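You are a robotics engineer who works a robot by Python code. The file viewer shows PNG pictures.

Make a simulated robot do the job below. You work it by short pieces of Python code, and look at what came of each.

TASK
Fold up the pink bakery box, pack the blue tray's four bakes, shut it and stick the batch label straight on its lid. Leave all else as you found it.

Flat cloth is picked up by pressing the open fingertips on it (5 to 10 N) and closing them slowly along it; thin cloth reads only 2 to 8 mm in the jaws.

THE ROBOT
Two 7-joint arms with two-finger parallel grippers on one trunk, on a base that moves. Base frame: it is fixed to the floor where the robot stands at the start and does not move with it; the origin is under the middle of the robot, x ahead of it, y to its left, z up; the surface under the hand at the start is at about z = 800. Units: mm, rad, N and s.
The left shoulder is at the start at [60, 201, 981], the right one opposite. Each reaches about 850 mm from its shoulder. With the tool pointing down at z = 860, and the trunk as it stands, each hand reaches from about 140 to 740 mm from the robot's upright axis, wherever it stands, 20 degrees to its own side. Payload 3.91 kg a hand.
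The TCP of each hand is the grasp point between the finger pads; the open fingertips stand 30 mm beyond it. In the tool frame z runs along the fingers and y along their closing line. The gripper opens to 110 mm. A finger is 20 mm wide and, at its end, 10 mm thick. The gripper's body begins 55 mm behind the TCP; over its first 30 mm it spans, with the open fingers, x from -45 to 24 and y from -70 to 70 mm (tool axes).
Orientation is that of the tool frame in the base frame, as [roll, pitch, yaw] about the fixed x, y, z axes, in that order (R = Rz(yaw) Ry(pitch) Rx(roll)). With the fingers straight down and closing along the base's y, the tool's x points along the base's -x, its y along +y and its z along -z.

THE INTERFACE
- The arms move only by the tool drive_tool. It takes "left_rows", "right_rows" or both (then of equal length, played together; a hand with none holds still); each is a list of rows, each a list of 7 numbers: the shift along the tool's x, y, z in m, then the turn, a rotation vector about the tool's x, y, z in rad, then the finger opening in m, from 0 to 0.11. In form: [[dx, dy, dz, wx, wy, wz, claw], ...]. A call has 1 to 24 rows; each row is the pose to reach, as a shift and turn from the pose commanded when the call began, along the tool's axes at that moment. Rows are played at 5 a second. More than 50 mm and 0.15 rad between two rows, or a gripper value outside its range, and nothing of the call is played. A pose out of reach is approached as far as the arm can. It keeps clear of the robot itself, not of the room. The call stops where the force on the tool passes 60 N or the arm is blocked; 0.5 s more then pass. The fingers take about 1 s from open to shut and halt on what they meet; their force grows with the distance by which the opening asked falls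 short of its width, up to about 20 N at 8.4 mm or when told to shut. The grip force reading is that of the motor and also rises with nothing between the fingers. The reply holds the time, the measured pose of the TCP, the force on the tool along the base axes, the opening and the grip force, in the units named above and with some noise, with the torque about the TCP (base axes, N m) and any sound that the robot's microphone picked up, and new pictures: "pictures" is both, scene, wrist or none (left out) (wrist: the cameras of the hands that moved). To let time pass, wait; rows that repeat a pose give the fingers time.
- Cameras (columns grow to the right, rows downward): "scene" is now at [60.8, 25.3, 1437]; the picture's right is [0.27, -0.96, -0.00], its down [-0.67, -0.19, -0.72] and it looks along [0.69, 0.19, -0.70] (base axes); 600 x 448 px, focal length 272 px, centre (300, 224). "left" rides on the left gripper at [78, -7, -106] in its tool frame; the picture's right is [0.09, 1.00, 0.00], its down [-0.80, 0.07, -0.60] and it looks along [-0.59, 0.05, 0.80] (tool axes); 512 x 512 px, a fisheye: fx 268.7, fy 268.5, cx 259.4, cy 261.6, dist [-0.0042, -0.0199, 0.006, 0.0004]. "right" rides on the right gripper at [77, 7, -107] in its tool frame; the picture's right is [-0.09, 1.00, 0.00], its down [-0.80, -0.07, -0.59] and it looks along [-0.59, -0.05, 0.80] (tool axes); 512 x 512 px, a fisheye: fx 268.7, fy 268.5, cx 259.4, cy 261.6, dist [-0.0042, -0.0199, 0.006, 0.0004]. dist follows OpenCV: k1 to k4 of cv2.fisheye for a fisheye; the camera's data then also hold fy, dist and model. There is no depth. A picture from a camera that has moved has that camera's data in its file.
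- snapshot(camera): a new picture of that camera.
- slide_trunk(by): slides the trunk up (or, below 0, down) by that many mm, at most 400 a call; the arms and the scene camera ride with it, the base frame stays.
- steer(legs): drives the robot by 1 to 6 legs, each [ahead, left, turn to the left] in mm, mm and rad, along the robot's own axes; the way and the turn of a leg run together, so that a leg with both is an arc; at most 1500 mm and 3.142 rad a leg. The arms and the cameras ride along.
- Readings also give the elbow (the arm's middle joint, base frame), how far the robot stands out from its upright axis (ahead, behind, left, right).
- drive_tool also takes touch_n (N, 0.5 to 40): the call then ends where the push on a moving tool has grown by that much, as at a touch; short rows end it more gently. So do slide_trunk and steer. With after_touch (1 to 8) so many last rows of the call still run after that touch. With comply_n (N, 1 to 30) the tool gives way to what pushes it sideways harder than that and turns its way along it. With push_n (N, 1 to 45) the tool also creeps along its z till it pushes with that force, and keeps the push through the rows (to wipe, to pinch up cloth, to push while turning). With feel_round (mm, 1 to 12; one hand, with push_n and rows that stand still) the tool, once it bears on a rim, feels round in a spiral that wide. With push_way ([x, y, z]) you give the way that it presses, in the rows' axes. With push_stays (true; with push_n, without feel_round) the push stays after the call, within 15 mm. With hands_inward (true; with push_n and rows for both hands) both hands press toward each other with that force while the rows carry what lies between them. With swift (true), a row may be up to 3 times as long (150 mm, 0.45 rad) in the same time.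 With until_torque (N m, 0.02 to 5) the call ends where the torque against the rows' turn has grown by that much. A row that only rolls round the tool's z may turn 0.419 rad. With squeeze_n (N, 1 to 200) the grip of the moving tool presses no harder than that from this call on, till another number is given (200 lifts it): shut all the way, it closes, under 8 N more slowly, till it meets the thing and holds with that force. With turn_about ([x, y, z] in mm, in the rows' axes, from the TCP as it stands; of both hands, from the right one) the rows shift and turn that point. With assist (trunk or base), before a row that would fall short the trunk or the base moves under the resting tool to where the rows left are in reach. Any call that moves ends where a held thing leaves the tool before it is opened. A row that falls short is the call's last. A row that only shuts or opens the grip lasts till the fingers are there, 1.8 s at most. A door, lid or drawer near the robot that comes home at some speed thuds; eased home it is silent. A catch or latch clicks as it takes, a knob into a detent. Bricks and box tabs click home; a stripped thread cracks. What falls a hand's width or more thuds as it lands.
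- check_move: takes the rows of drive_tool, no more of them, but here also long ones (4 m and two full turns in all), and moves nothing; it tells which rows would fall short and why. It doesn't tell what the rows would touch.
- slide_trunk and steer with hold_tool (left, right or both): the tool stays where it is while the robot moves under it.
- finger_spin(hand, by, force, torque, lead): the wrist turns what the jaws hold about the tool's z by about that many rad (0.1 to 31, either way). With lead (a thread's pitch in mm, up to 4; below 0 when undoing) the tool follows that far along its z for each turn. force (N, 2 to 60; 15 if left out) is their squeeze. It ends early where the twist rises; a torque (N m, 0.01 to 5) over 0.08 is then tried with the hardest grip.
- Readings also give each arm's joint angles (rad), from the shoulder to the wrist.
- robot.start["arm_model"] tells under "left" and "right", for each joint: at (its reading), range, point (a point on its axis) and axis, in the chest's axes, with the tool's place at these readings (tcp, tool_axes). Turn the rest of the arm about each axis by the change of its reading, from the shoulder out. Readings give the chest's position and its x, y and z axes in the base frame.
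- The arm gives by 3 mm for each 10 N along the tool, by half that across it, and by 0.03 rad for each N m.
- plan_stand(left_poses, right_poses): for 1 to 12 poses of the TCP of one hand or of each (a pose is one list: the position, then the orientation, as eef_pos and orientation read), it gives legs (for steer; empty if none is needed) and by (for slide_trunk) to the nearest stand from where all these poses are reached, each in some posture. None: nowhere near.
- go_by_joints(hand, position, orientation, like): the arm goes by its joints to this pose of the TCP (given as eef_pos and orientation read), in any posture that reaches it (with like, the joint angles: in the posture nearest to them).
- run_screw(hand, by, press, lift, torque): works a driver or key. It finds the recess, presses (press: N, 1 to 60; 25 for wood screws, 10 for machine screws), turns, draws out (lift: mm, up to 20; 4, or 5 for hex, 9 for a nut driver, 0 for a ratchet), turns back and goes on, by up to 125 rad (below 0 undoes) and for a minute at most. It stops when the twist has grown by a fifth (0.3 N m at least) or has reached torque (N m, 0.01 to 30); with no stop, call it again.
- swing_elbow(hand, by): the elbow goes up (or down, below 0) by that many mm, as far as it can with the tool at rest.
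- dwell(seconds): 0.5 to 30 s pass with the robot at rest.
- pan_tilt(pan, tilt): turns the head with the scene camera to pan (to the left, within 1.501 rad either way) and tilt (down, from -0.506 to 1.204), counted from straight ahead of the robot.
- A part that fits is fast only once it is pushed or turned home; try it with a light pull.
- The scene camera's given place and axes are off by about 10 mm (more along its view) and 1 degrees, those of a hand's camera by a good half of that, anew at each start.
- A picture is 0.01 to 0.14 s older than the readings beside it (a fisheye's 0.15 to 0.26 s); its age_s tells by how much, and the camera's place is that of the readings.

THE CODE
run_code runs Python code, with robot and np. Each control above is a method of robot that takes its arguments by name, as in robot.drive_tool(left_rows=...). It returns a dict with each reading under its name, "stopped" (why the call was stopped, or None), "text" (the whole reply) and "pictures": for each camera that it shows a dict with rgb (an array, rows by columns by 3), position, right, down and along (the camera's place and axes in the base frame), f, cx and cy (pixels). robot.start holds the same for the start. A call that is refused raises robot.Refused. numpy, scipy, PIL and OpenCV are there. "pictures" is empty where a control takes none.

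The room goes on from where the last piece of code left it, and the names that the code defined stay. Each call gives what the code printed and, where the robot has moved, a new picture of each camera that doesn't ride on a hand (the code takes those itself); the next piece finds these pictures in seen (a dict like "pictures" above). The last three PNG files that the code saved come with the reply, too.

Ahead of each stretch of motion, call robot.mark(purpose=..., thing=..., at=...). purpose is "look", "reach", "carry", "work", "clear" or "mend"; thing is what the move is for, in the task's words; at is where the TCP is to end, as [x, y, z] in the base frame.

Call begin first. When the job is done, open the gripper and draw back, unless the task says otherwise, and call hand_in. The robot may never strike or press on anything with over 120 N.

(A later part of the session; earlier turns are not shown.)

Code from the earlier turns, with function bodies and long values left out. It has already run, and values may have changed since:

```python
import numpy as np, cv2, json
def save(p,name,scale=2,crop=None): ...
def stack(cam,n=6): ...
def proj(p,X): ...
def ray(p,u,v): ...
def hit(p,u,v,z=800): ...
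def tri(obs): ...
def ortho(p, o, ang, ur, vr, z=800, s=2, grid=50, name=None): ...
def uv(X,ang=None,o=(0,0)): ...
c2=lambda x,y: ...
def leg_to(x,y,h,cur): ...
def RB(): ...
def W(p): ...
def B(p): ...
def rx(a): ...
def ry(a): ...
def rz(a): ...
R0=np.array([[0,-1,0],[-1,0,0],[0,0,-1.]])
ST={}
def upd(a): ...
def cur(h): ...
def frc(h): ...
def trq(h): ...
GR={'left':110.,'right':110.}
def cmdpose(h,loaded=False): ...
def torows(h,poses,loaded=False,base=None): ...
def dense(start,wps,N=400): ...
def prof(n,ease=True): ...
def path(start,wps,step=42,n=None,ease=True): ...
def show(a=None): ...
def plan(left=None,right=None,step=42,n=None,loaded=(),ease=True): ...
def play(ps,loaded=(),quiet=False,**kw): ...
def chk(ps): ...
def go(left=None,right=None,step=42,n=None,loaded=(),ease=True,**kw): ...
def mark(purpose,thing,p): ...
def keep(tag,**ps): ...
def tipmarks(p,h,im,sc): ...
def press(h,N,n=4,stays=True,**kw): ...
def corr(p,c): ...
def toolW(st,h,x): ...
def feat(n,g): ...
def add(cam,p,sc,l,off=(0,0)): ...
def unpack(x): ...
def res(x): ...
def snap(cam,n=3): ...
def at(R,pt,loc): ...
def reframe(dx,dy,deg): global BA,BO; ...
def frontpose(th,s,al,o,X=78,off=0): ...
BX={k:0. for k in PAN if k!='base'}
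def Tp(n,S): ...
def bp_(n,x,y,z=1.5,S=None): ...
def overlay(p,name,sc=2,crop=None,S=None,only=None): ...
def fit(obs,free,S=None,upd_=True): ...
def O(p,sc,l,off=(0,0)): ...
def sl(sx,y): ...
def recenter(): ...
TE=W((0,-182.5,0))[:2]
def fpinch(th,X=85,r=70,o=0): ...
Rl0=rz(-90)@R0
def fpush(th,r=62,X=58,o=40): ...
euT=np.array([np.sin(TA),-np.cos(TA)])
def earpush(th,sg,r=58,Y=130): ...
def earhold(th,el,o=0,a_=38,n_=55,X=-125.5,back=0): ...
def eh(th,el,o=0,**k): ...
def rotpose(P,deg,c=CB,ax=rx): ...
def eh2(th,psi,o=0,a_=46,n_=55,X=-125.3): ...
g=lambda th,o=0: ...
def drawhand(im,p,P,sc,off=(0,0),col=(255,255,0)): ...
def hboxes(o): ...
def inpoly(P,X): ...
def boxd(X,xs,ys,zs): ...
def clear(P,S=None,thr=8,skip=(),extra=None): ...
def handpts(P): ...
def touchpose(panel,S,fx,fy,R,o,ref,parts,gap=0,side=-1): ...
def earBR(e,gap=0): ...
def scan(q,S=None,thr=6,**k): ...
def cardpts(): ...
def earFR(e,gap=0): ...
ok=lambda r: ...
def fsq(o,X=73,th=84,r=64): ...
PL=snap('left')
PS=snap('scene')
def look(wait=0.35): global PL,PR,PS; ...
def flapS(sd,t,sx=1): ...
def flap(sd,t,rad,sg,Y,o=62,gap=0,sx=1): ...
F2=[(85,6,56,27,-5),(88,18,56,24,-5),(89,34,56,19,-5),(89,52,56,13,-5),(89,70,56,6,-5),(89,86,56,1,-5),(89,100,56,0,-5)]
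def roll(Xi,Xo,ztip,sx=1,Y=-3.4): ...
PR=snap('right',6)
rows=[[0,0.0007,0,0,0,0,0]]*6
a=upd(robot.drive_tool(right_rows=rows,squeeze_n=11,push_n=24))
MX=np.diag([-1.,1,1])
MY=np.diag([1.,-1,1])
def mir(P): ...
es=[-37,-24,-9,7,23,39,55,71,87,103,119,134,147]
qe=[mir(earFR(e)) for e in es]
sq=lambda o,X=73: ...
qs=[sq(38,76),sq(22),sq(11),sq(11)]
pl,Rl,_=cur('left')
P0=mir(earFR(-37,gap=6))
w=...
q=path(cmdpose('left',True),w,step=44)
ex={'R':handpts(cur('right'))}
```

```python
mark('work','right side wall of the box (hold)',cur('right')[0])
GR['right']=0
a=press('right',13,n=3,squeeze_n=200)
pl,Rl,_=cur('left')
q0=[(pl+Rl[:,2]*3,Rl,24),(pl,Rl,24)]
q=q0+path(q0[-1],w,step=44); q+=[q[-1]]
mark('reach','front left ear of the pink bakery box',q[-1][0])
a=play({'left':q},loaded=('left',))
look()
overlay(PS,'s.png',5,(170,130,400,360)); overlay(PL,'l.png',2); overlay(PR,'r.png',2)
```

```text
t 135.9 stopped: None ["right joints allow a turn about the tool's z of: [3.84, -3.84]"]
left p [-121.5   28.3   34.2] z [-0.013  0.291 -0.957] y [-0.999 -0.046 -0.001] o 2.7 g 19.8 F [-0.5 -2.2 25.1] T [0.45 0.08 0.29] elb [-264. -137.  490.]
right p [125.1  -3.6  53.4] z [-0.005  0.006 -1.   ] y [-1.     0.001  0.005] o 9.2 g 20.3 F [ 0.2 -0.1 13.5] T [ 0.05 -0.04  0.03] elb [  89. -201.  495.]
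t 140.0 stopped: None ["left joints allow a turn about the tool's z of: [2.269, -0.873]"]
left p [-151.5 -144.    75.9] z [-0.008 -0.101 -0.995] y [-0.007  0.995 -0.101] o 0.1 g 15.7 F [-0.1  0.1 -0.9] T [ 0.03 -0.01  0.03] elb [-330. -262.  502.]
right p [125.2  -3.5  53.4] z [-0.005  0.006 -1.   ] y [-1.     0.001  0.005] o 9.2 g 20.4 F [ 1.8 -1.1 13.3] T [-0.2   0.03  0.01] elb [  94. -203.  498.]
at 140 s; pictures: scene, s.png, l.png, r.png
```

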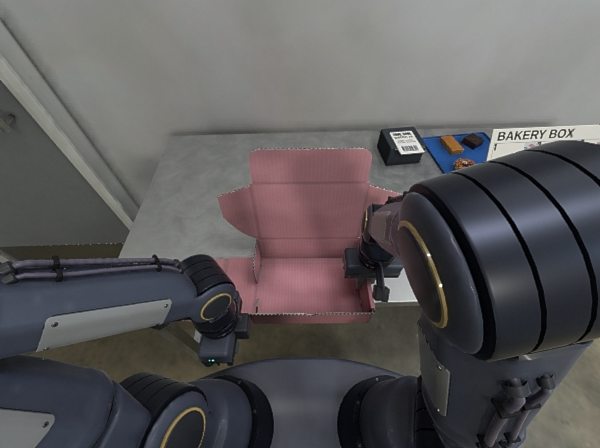

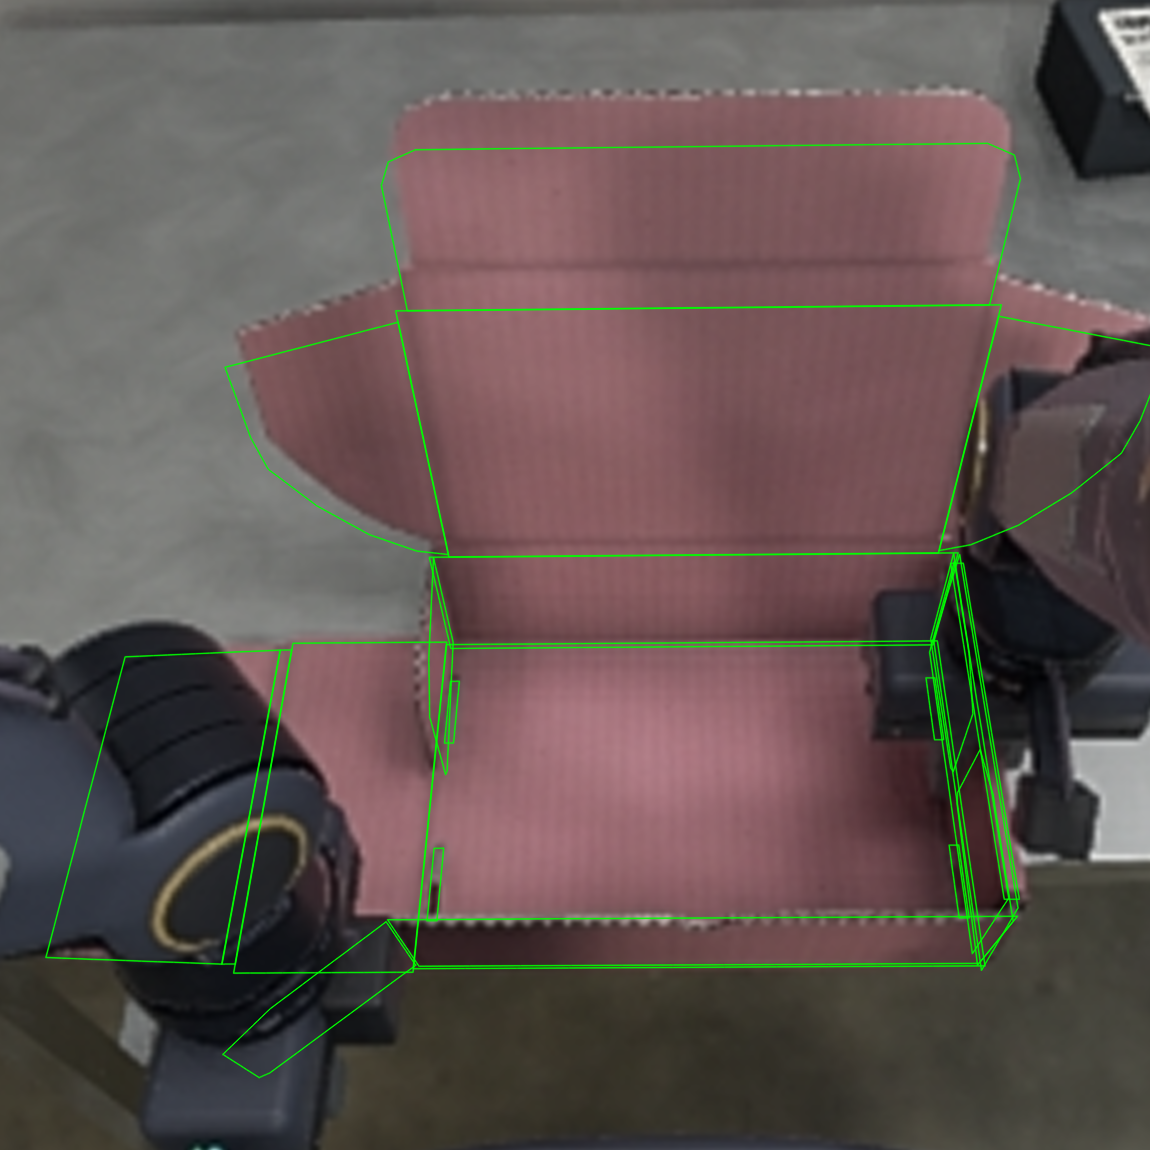

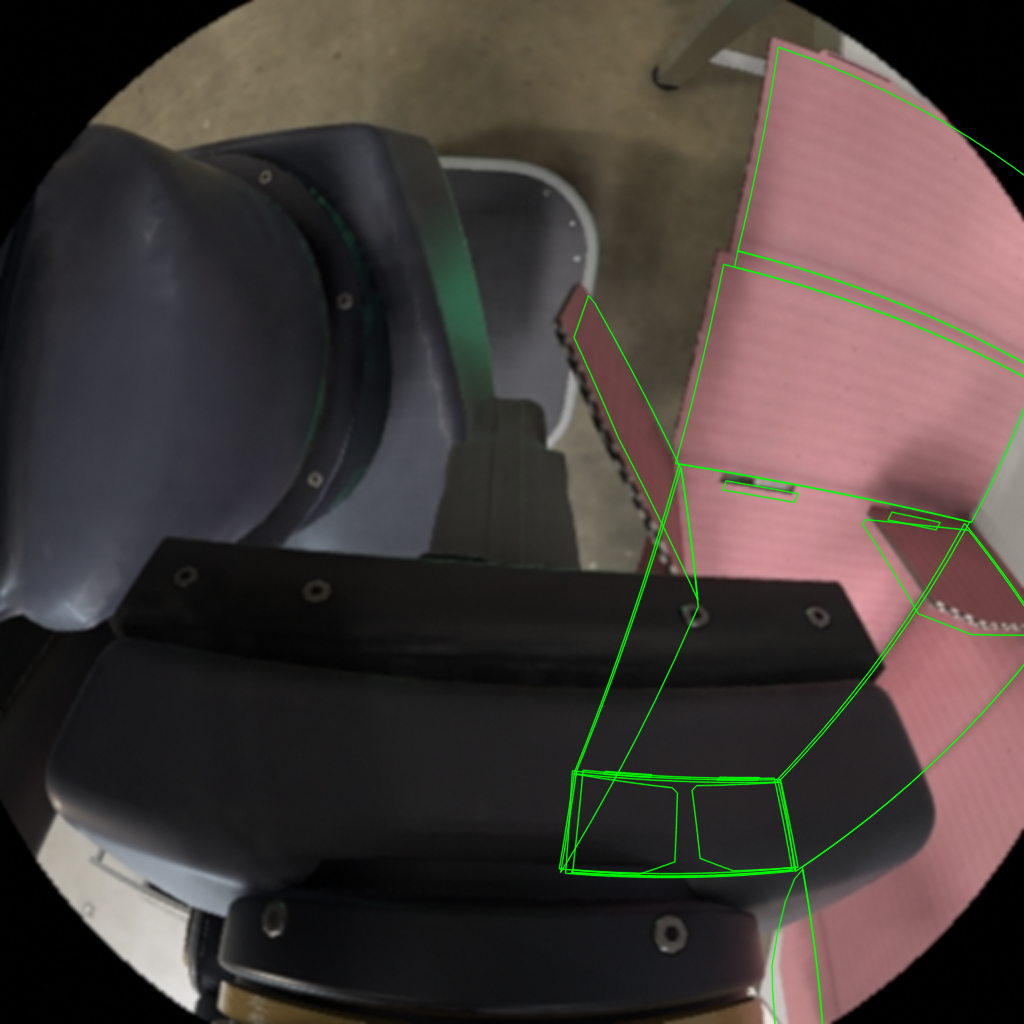

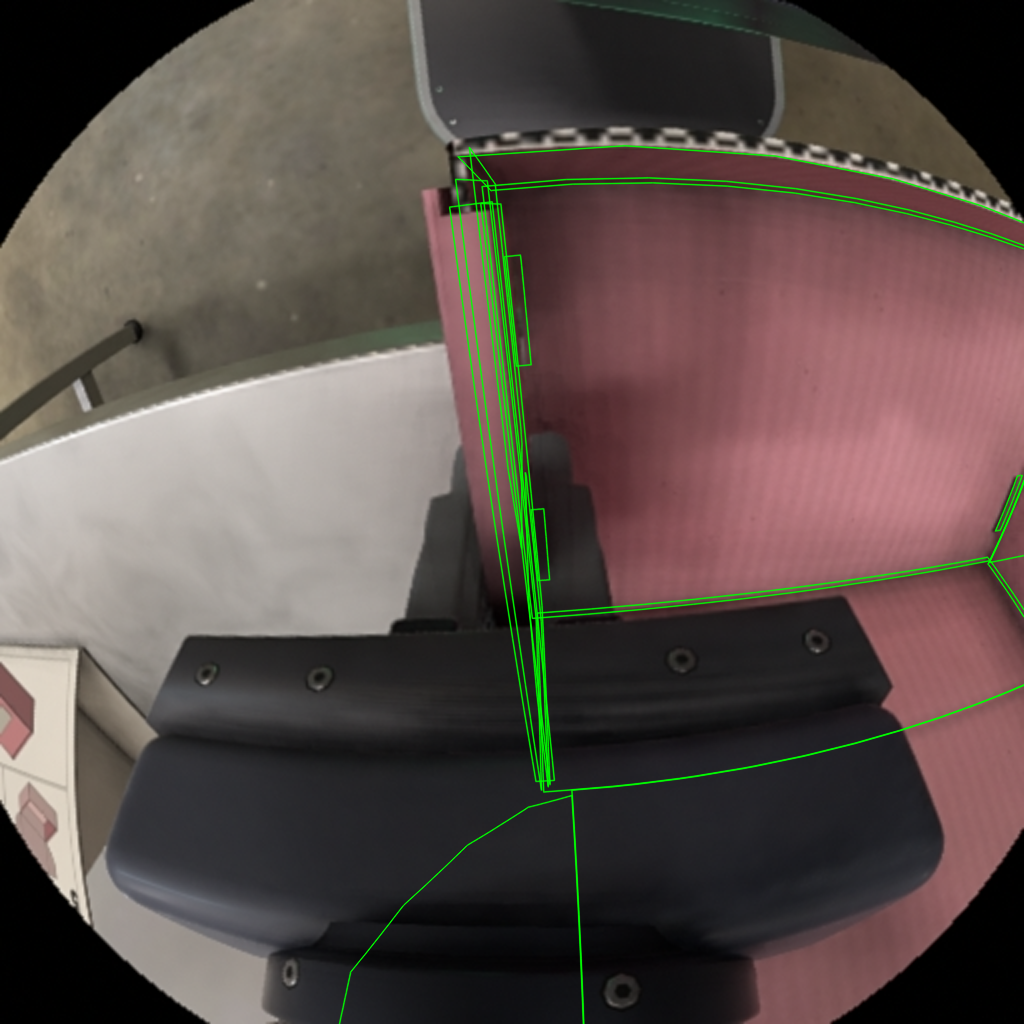

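```python
BX.update(back=82,earBL=89,front=85)
qs=[sq(38,76),sq(22),sq(11),sq(11)]
q=qe+qs
r=chk({'left':q})
if ok(r):
    mark('work','front left ear of the pink bakery box',q[-1][0])
    a=play({'left':q})
    PL=snap('left');PS=snap('scene');PR=snap('right'); BX.update(earFL=172)
    overlay(PS,'s.png',5,(170,130,400,360)); overlay(PL,'l.png',2)
```

```text
17 rows; every row is in reach
t 144.0 stopped: None ["left joints allow a turn about the tool's z of: [3.316, -4.363]"]
left p [-73.3 -81.9  65.9] z [ 0.     0.075 -0.997] y [0.006 0.997 0.075] o 11.6 g 2.5 F [-2.6 -2.7 -0.9] T [0.01 0.   0.  ] elb [-273. -171.  498.]
right p [125.1  -3.1  53.2] z [-0.003  0.006 -1.   ] y [-1.     0.006  0.003] o 9.2 g 20.2 F [ 0.1  0.  12.4] T [-0.21  0.06 -0.1 ] elb [  93. -202.  494.]
at 144 s; pictures: scene, s.png, l.png
```

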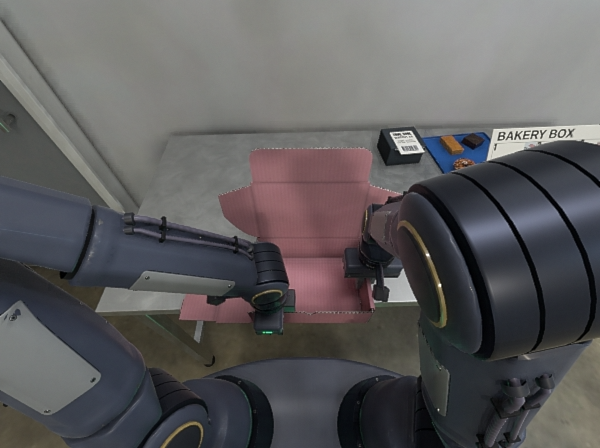

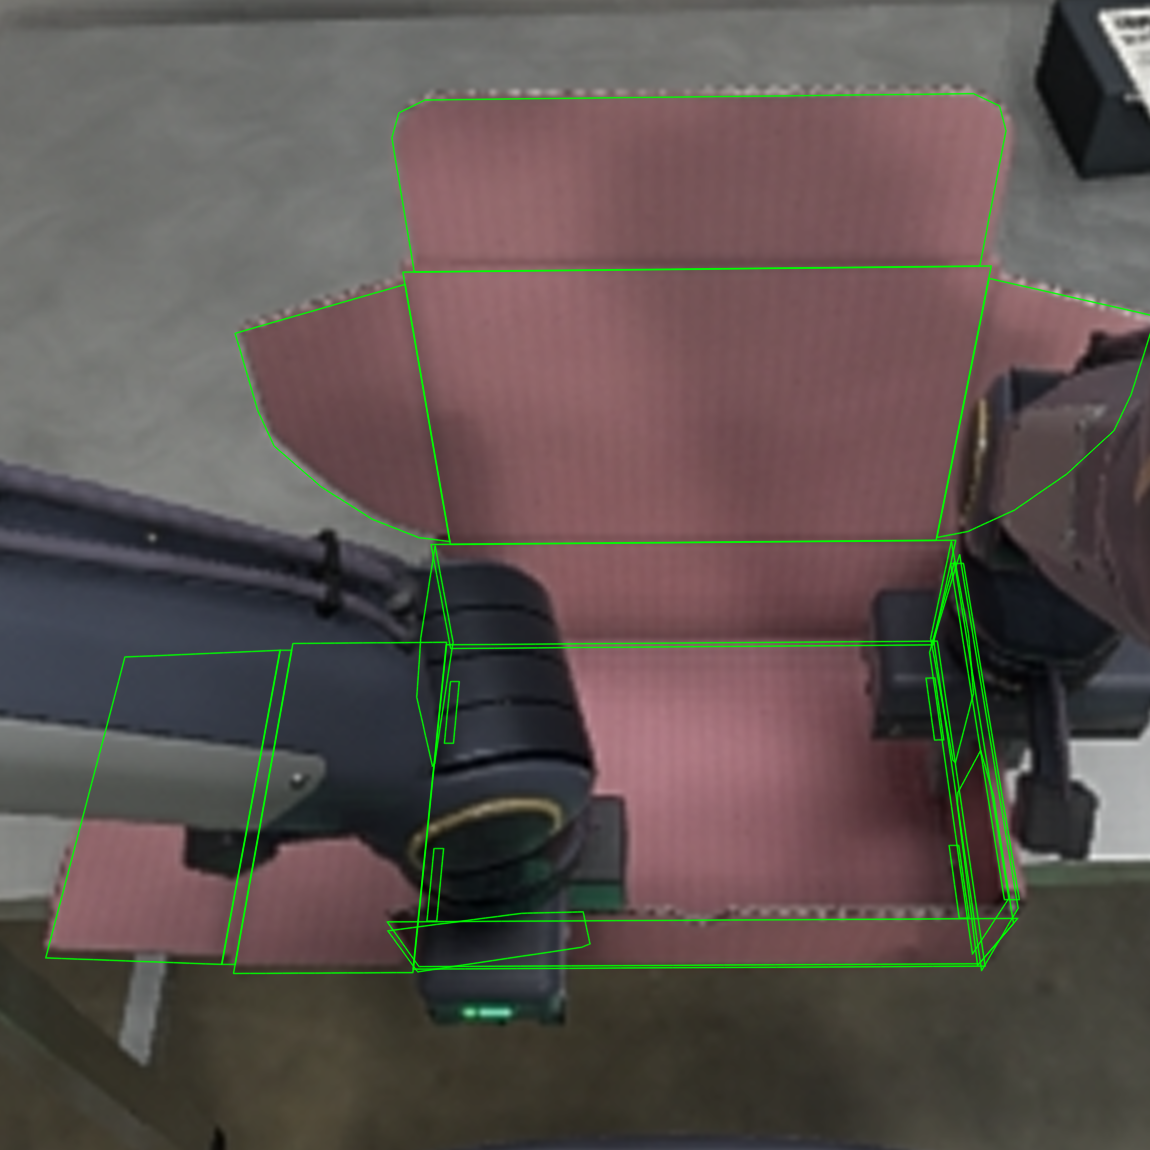

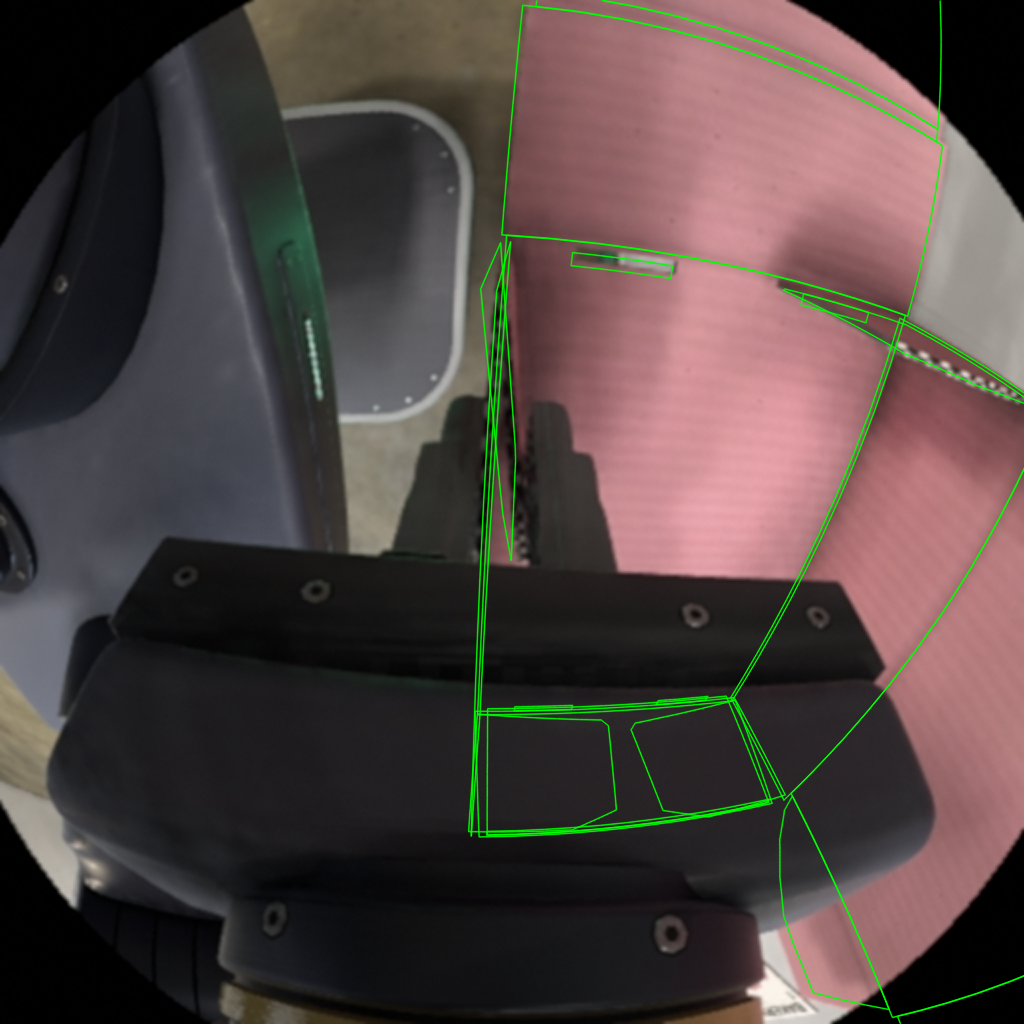

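```python
for X in(-127,-250,-293,-330):
    a0=B(np.r_[TE,800]); e0=B(np.r_[TE+euT*100,800])-a0; print(X,'edge Y',(a0+e0*(X-a0[0])/e0[0]).round(1))
print(B(hit(PS,170+50/5,130+897/5,800)),B(hit(PS,170+2/5,130+900/5,800)))
FL1=[(0,0,68,42,-68,10),(4,1,68,42,-68,10),(11,3,67,42,-67,10),(20,4,66,42,-62,14),(30,4,64,41,-51,26),(41,4,62,39,-37,40),(52,4,60,36,-24,52),(62,4,58,33,-14,60),(71,4,57,31,-8,62),(79,4,56,29,-5,62)]
BX.update(earFL=90)
P=flap(*FL1[0],gap=5,sx=-1); print(P[0])
w=[(np.array([-80,-76,84.]),rx(5)@Rl0,56),(np.array([-92,-66,122.]),rx(5)@Rl0,50),(np.array([-170,-62,124.]),ry(-6)@rz(-70)@R0,20),(np.array([-290,-64,78.]),ry(-24)@rz(-32)@R0,10),(P[0]+[-36,0,18],P[1],10),(P[0]+[-20,0,0],P[1],10),P]
q=[sq(22),sq(36,74)]; q+=path(q[-1],w,step=44); q+=[q[-1]]
scan(q[4:],extra=ex,thr=6); r=chk({'left':q})
qf=[flap(*f,sx=-1) for f in FL1+F2]
scan(qf,[flapS(f[0],f[1],-1) for f in FL1+F2],extra=ex,thr=6,skip=('innerL',))
r=chk({'left':q[::2]+qf})
```

```text
-127 edge Y [-127.   -40.4    0. ]
-250 edge Y [-250.   -43.7    0. ]
-293 edge Y [-293.   -44.9    0. ]
-330 edge Y [-330.   -45.9    0. ]
[-299.47295566  -48.19748115    0.        ] [-321.45628452  -49.47933544    0.        ]
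[-309.32252549  -68.          -16.6196324 ]
13 [-327.  -68.  -17.] ['table:body:-15']
14 [-309.  -68.  -17.] ['innerL:fing-:2', 'table:body:-15']
15 [-309.  -68.  -17.] ['innerL:fing-:2', 'table:body:-15']
20 rows; every row is in reach
0 [-309.  -68.  -12.] ['table:body:-10']
27 rows; every row is in reach
at 144 s; pictures: scene
```

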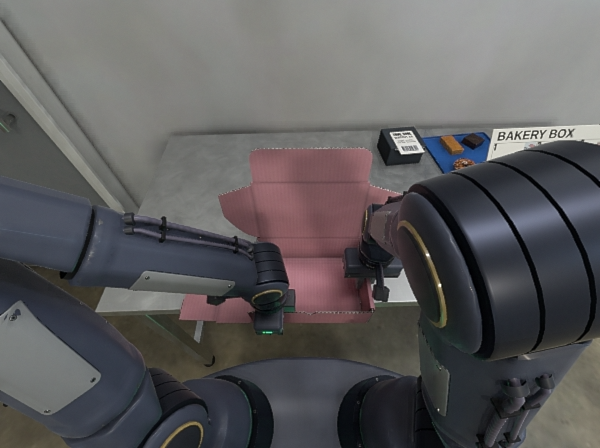

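```python
def flapL(sd,t,rad,sg,Y,o=62,yaw=0,gap=0):
    return touchpose('innerL',flapS(sd,t,-1),-(213+rad),Y,rz(yaw)@ry(-sg)@R0,o,(0,-(o/2+7),29),('tip-','fing-'),gap)
FL1=[(0,0,68,42,-66,10,15),(4,1,68,42,-66,10,15),(11,3,67,42,-66,10,14),(20,4,66,42,-62,14,11),(30,4,64,41,-51,26,7),(41,4,62,39,-37,40,3),(52,4,60,36,-24,52,0),(62,4,58,33,-14,60,0),(71,4,57,31,-8,62,0),(79,4,56,29,-5,62,0)]
P=flapL(*FL1[0],gap=5); print(P[0])
dv=rz(15)@np.array([-1.,0,0])
w=[(np.array([-80,-76,84.]),rx(5)@Rl0,56),(np.array([-92,-66,122.]),rx(5)@Rl0,50),(np.array([-170,-66,124.]),ry(-6)@rz(-66)@R0,20),(np.array([-292,-76,76.]),ry(-24)@rz(-22)@R0,10),(P[0]+dv*38+[0,0,18],P[1],10),(P[0]+dv*21,P[1],10),P]
q=[sq(22),sq(36,74)]; q+=path(q[-1],w,step=44); q+=[q[-1]]
scan(q[4:],extra=ex,thr=6); r=chk({'left':q})
qf=[flapL(*f) for f in FL1+F2]
scan(qf,[flapS(f[0],f[1],-1) for f in FL1+F2],extra=ex,thr=6,skip=('innerL',))
r=chk({'left':q[::2]+qf})
for Pq in q[-7:]+qf[:3]:
    V=handpts(Pq); V=V[V[:,2]<6]
    if len(V): print(Pq[0].round(), 'gap to table edge',(( -48.2+(V[:,0]+299)*0.05)-V[:,1]).min().round(1))
```

```text
[-308.35745884  -73.330409    -13.10658413]
16 [-308.  -73.  -13.] ['innerL:fing-:-2']
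17 [-308.  -73.  -13.] ['innerL:fing-:-2']
22 rows; every row is in reach
28 rows; every row is in reach
[-341.  -83.   26.] gap to table edge 20.2
[-345.  -83.    8.] gap to table edge 17.3
[-326.  -78.  -13.] gap to table edge 12.7
[-308.  -73.  -13.] gap to table edge 8.9
[-308.  -73.  -13.] gap to table edge 8.9
[-308.  -73.   -8.] gap to table edge 8.9
[-310.  -73.    5.] gap to table edge 8.9
at 144 s; pictures: scene
```

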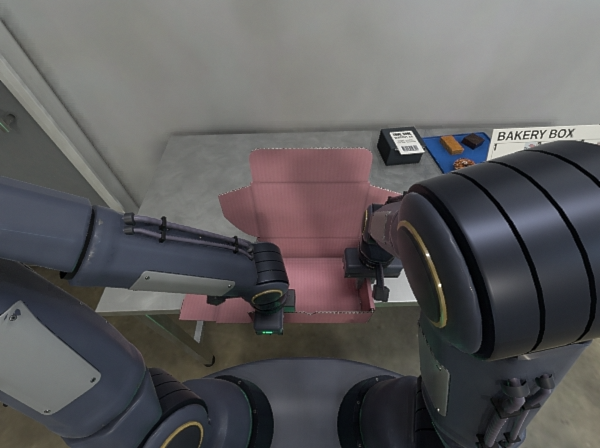

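```python
P=flapL(*FL1[0],gap=10); P=(P[0]+dv*1,P[1],P[2]); print(P[0])
w=w[:4]+[(P[0]+dv*38+[0,0,18],P[1],10),(P[0]+dv*21,P[1],10),P]
q=[sq(22),sq(36,74)]; q+=path(q[-1],w,step=44); q+=[q[-1]]
scan(q[4:],extra=ex,thr=4); r=chk({'left':q})
if ok(r):
    mark('reach','left side flap of the pink bakery box',P[0])
    a=play({'left':q})
    look()
    overlay(PS,'s.png',5,(150,130,400,360)); overlay(PL,'l.png',2); save(PS,'s0.png',10,(220,220,320,330))
```

```text
[-309.32338466  -73.58922805  -18.10658413]
16 [-309.  -74.  -18.] ['innerL:fing-:2']
17 [-309.  -74.  -18.] ['innerL:fing-:2']
22 rows; every row is in reach
t 148.9 stopped: None ["left joints allow a turn about the tool's z of: [3.491, -4.887]"]
left p [-310.5  -74.4  -16.7] z [ 0.645  0.175 -0.744] y [-0.718 -0.194 -0.668] o 10.6 g 0.1 F [-0.   0.3  0.7] T [0.02 0.01 0.01] elb [-390. -154.  446.]
right p [125.   -3.1  53. ] z [-0.002  0.004 -1.   ] y [-1.     0.004  0.002] o 9.2 g 20.0 F [ 2.4 -1.  12.6] T [-0.35  0.01 -0.06] elb [  95. -203.  496.]
at 149 s; pictures: scene, s.png, l.png, s0.png
```

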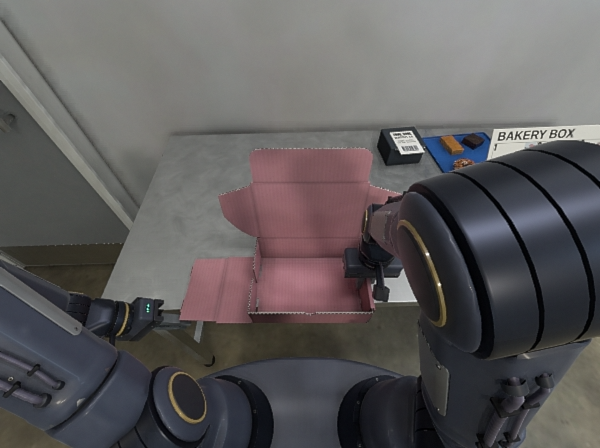

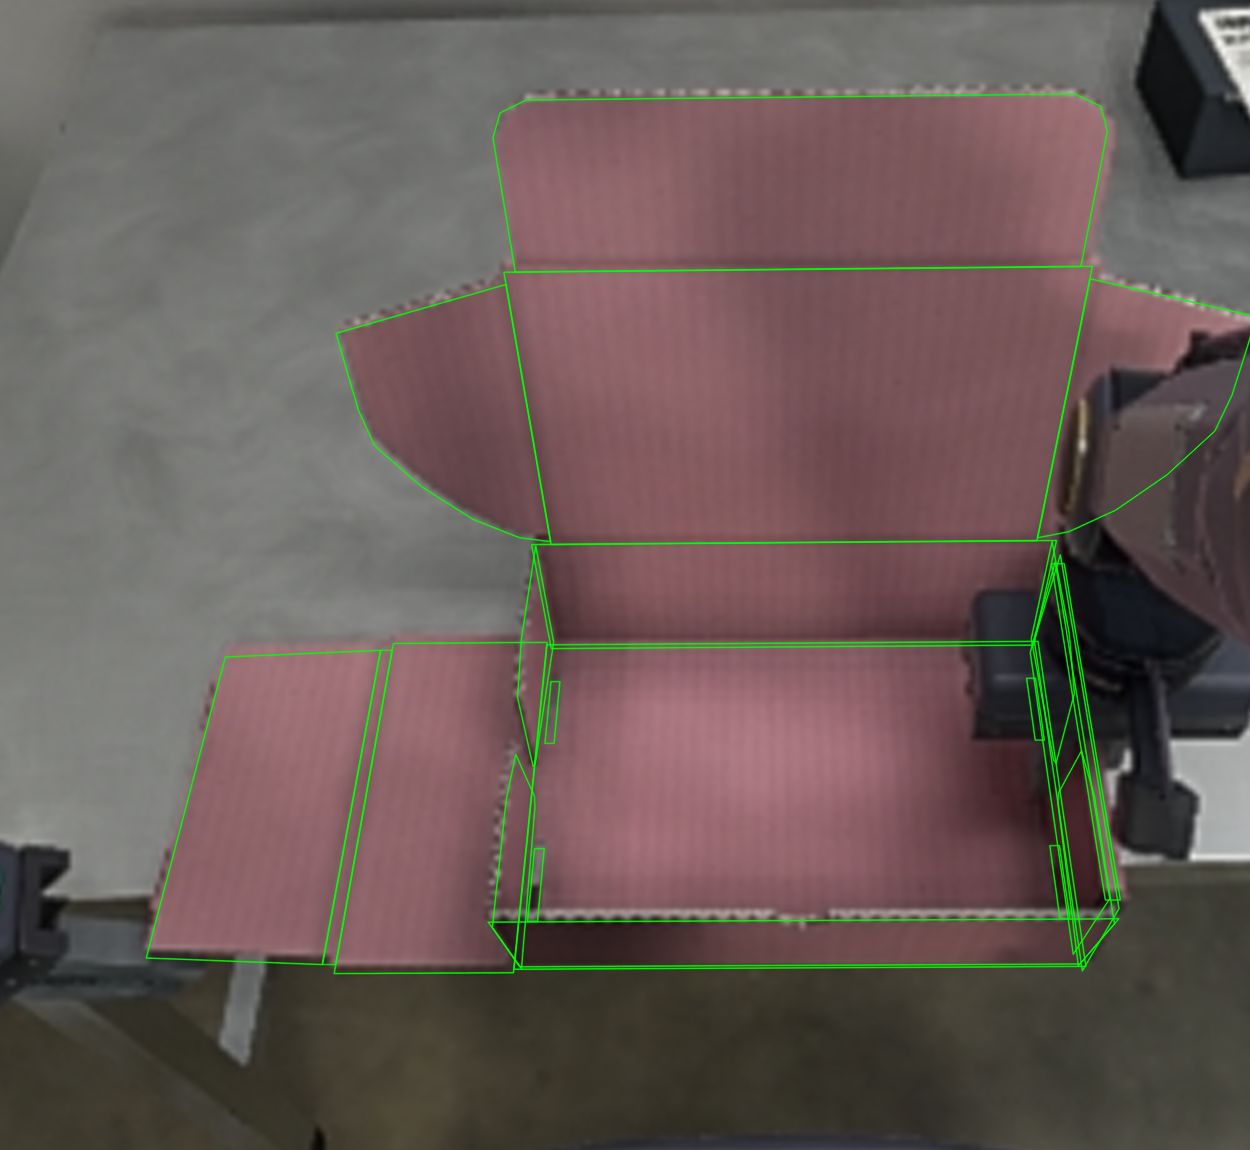

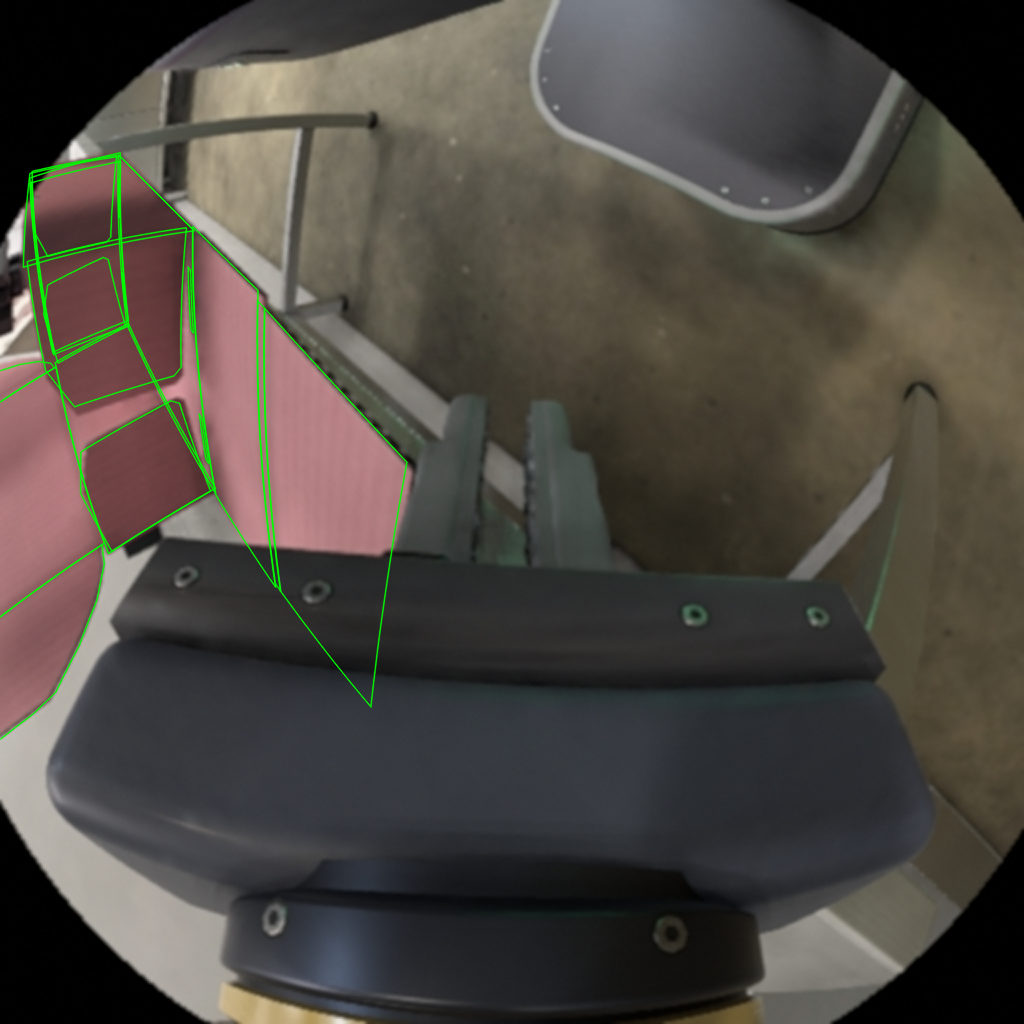

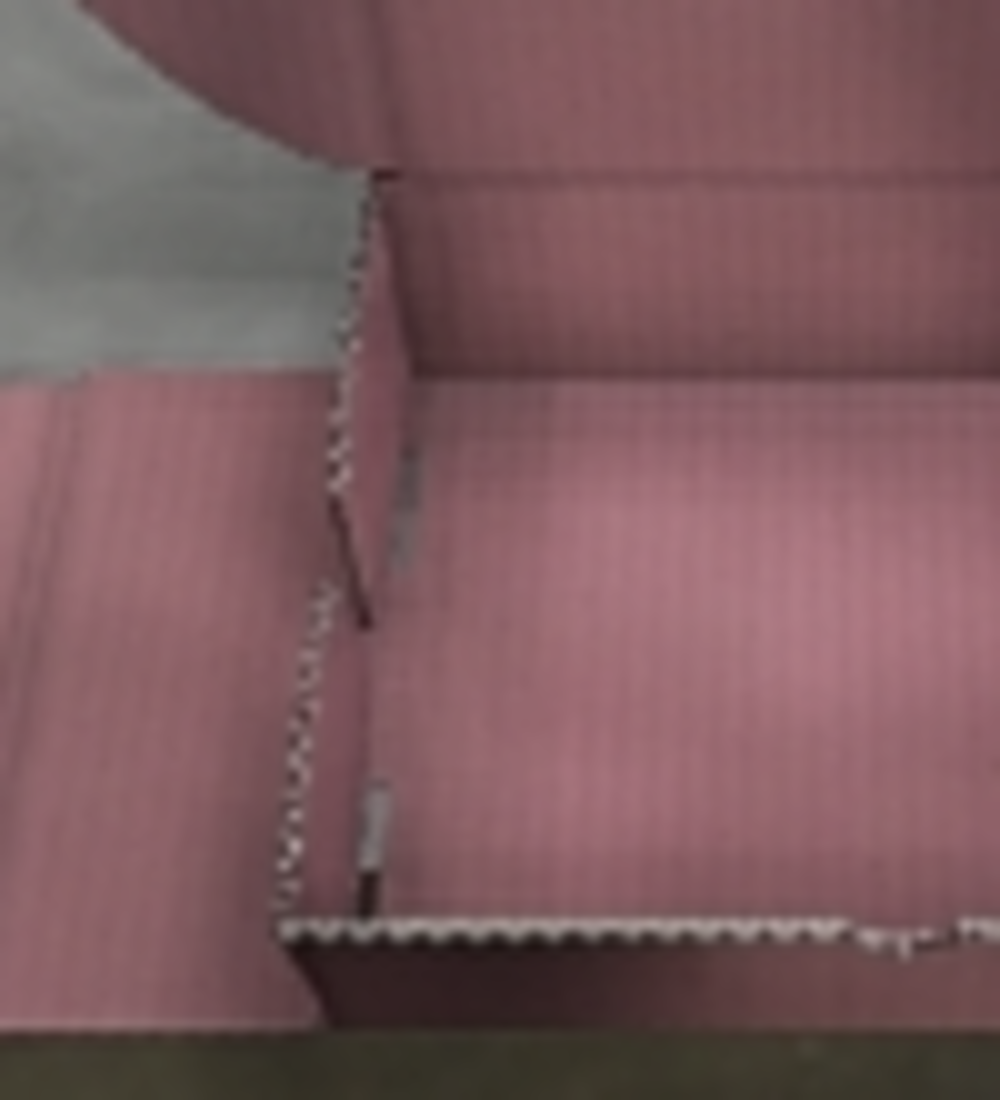

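```python
q1=[flapL(*f) for f in FL1[1:]]
q2=path(q1[-1],[flapL(*f) for f in F2],step=19,ease=False)
q=[flapL(*FL1[0])]+q1+q2; q+=[q[-1]]
r=chk({'left':q})
if ok(r):
    mark('work','left side wall of the pink bakery box',q[-1][0])
    a=play({'left':q})
    look(); BX.update(flapS(89,96,-1))
    overlay(PS,'s.png',5,(150,130,400,360)); overlay(PL,'l.png',2); save(PL,'l0.png',2)
```

```text
21 rows; every row is in reach
t 153.3 stopped: None ["left joints allow a turn about the tool's z of: [4.538, -3.316]"]
left p [-105.4   -2.9  110.2] z [ 0.006  0.005 -1.   ] y [-1.     0.001 -0.006] o 61.9 g 0.1 F [-1.5  0.5  2.8] T [ 0.02 -0.02 -0.03] elb [-289. -183.  501.]
right p [125.3  -3.1  52.2] z [-0.004  0.006 -1.   ] y [-1.     0.009  0.004] o 9.2 g 20.2 F [ 0.4 -0.8 12.5] T [-0.15 -0.03 -0.19] elb [  92. -201.  494.]
at 153 s; pictures: scene, s.png, l.png, l0.png
```

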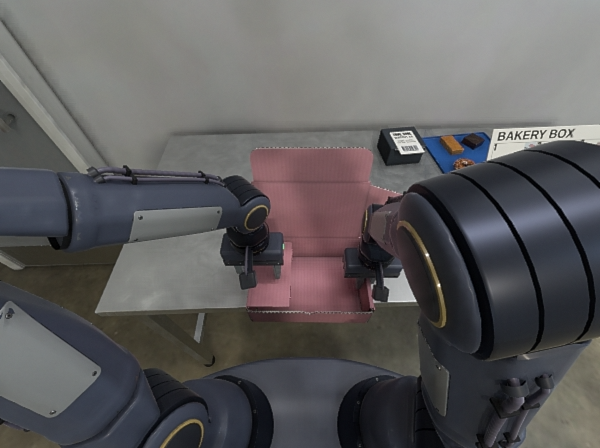

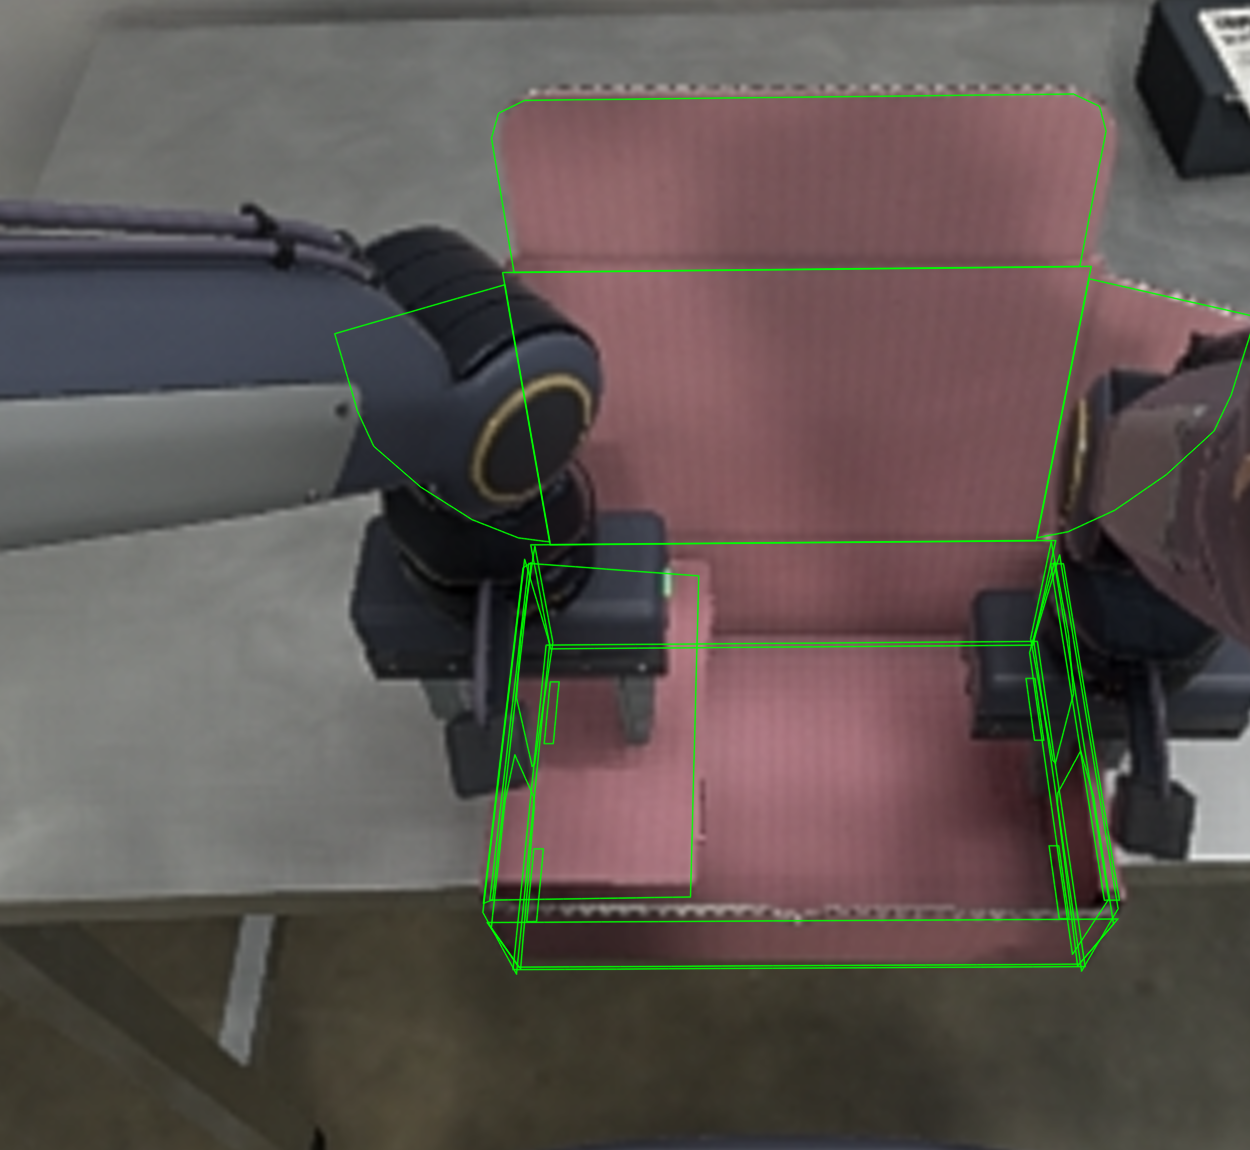

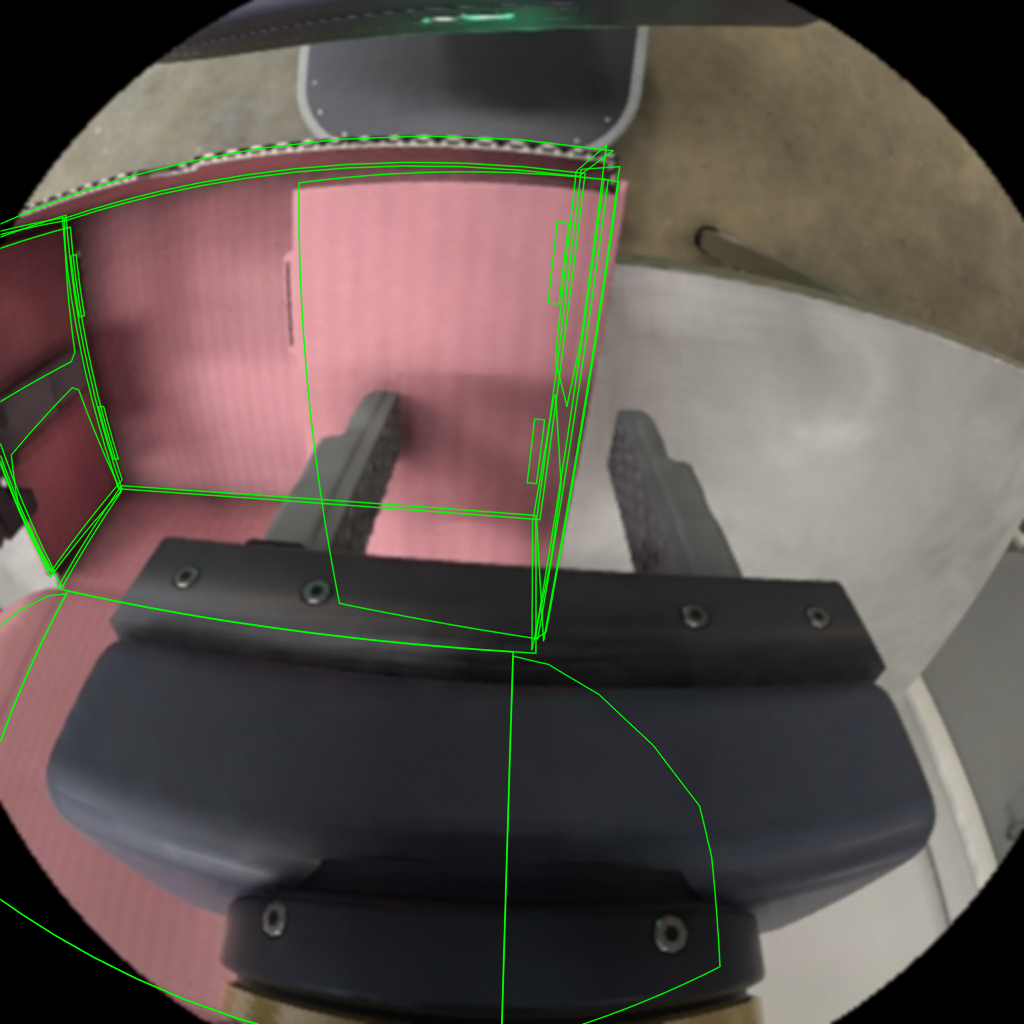

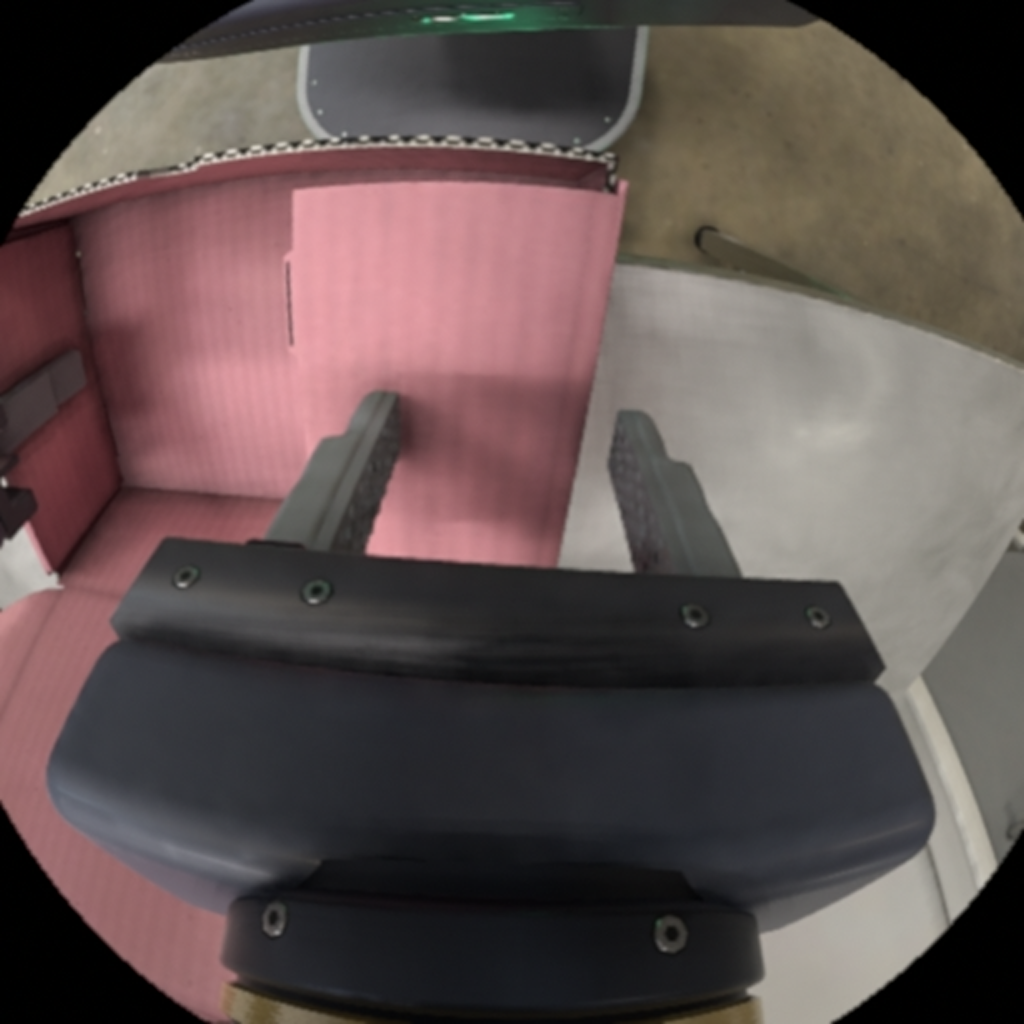

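```python
Rr=rz(-0.7)@R0
def rollL(Xi,Xo,ztip,o=None): return (np.array([-(Xi+Xo)/2,-1.,ztip+30.]),Rr,Xo-Xi if o is None else o)
G=[(74,134.5,72),(74.5,132.5,64),(75.5,132,57),(79,131.5,50.5),(83.5,131.5,45),(88.5,131.5,40),(94,131.5,35.5),(100,131.5,32.5),(105,131.5,31.5),(109,131.5,31.5,17),(112.5,131.5,32,11),(116,131,32.5,5),(119,130.5,33,0),(120.5,130,33.3,0),(121,130,33.3,0)]
q=[rollL(*g) for g in G]
r=chk({'left':q})
if ok(r):
    mark('work','left inner wall of the pink bakery box',q[-1][0])
    a=play({'left':q},squeeze_n=200)
    if not a['stopped'] and ST['left_opening']>9.6:
        a=upd(robot.drive_tool(left_rows=[[0,0,0,0,0,0,0]]*3,squeeze_n=200)); show(a)
    look(); BX.update(flapS(90,180,-1))
    save(PL,'l0.png',4,(190,50,370,320)); overlay(PS,'s.png',5,(150,130,400,360))
```

```text
15 rows; every row is in reach
t 156.8 stopped: None ["left joints allow a turn about the tool's z of: [4.363, -3.316]"]
left p [-123.    -2.6   64.7] z [ 0.013  0.004 -1.   ] y [-1.     0.01  -0.013] o 15.2 g 17.0 F [ 7.  -0.6  4.1] T [-0.1  -0.54 -0.1 ] elb [-280. -157.  493.]
right p [125.2  -3.5  52.3] z [-0.003  0.006 -1.   ] y [-1.     0.007  0.003] o 9.2 g 20.7 F [-3.4  0.5 13.1] T [ 0.02 -0.03 -0.2 ] elb [  88. -203.  495.]
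t 157.5 stopped: None ["left joints allow a turn about the tool's z of: [4.363, -3.316]"]
left p [-123.1   -2.6   64.7] z [ 0.013  0.004 -1.   ] y [-1.     0.01  -0.013] o 15.2 g 16.6 F [ 6.4 -0.1  3.9] T [-0.03 -0.6  -0.12] elb [-280. -157.  493.]
right p [125.2  -3.5  52.3] z [-0.003  0.006 -1.   ] y [-1.     0.007  0.003] o 9.2 g 20.3 F [-3.9  0.2 12.8] T [ 0.02 -0.03 -0.2 ] elb [  88. -203.  495.]
at 158 s; pictures: scene, l0.png, s.png
```

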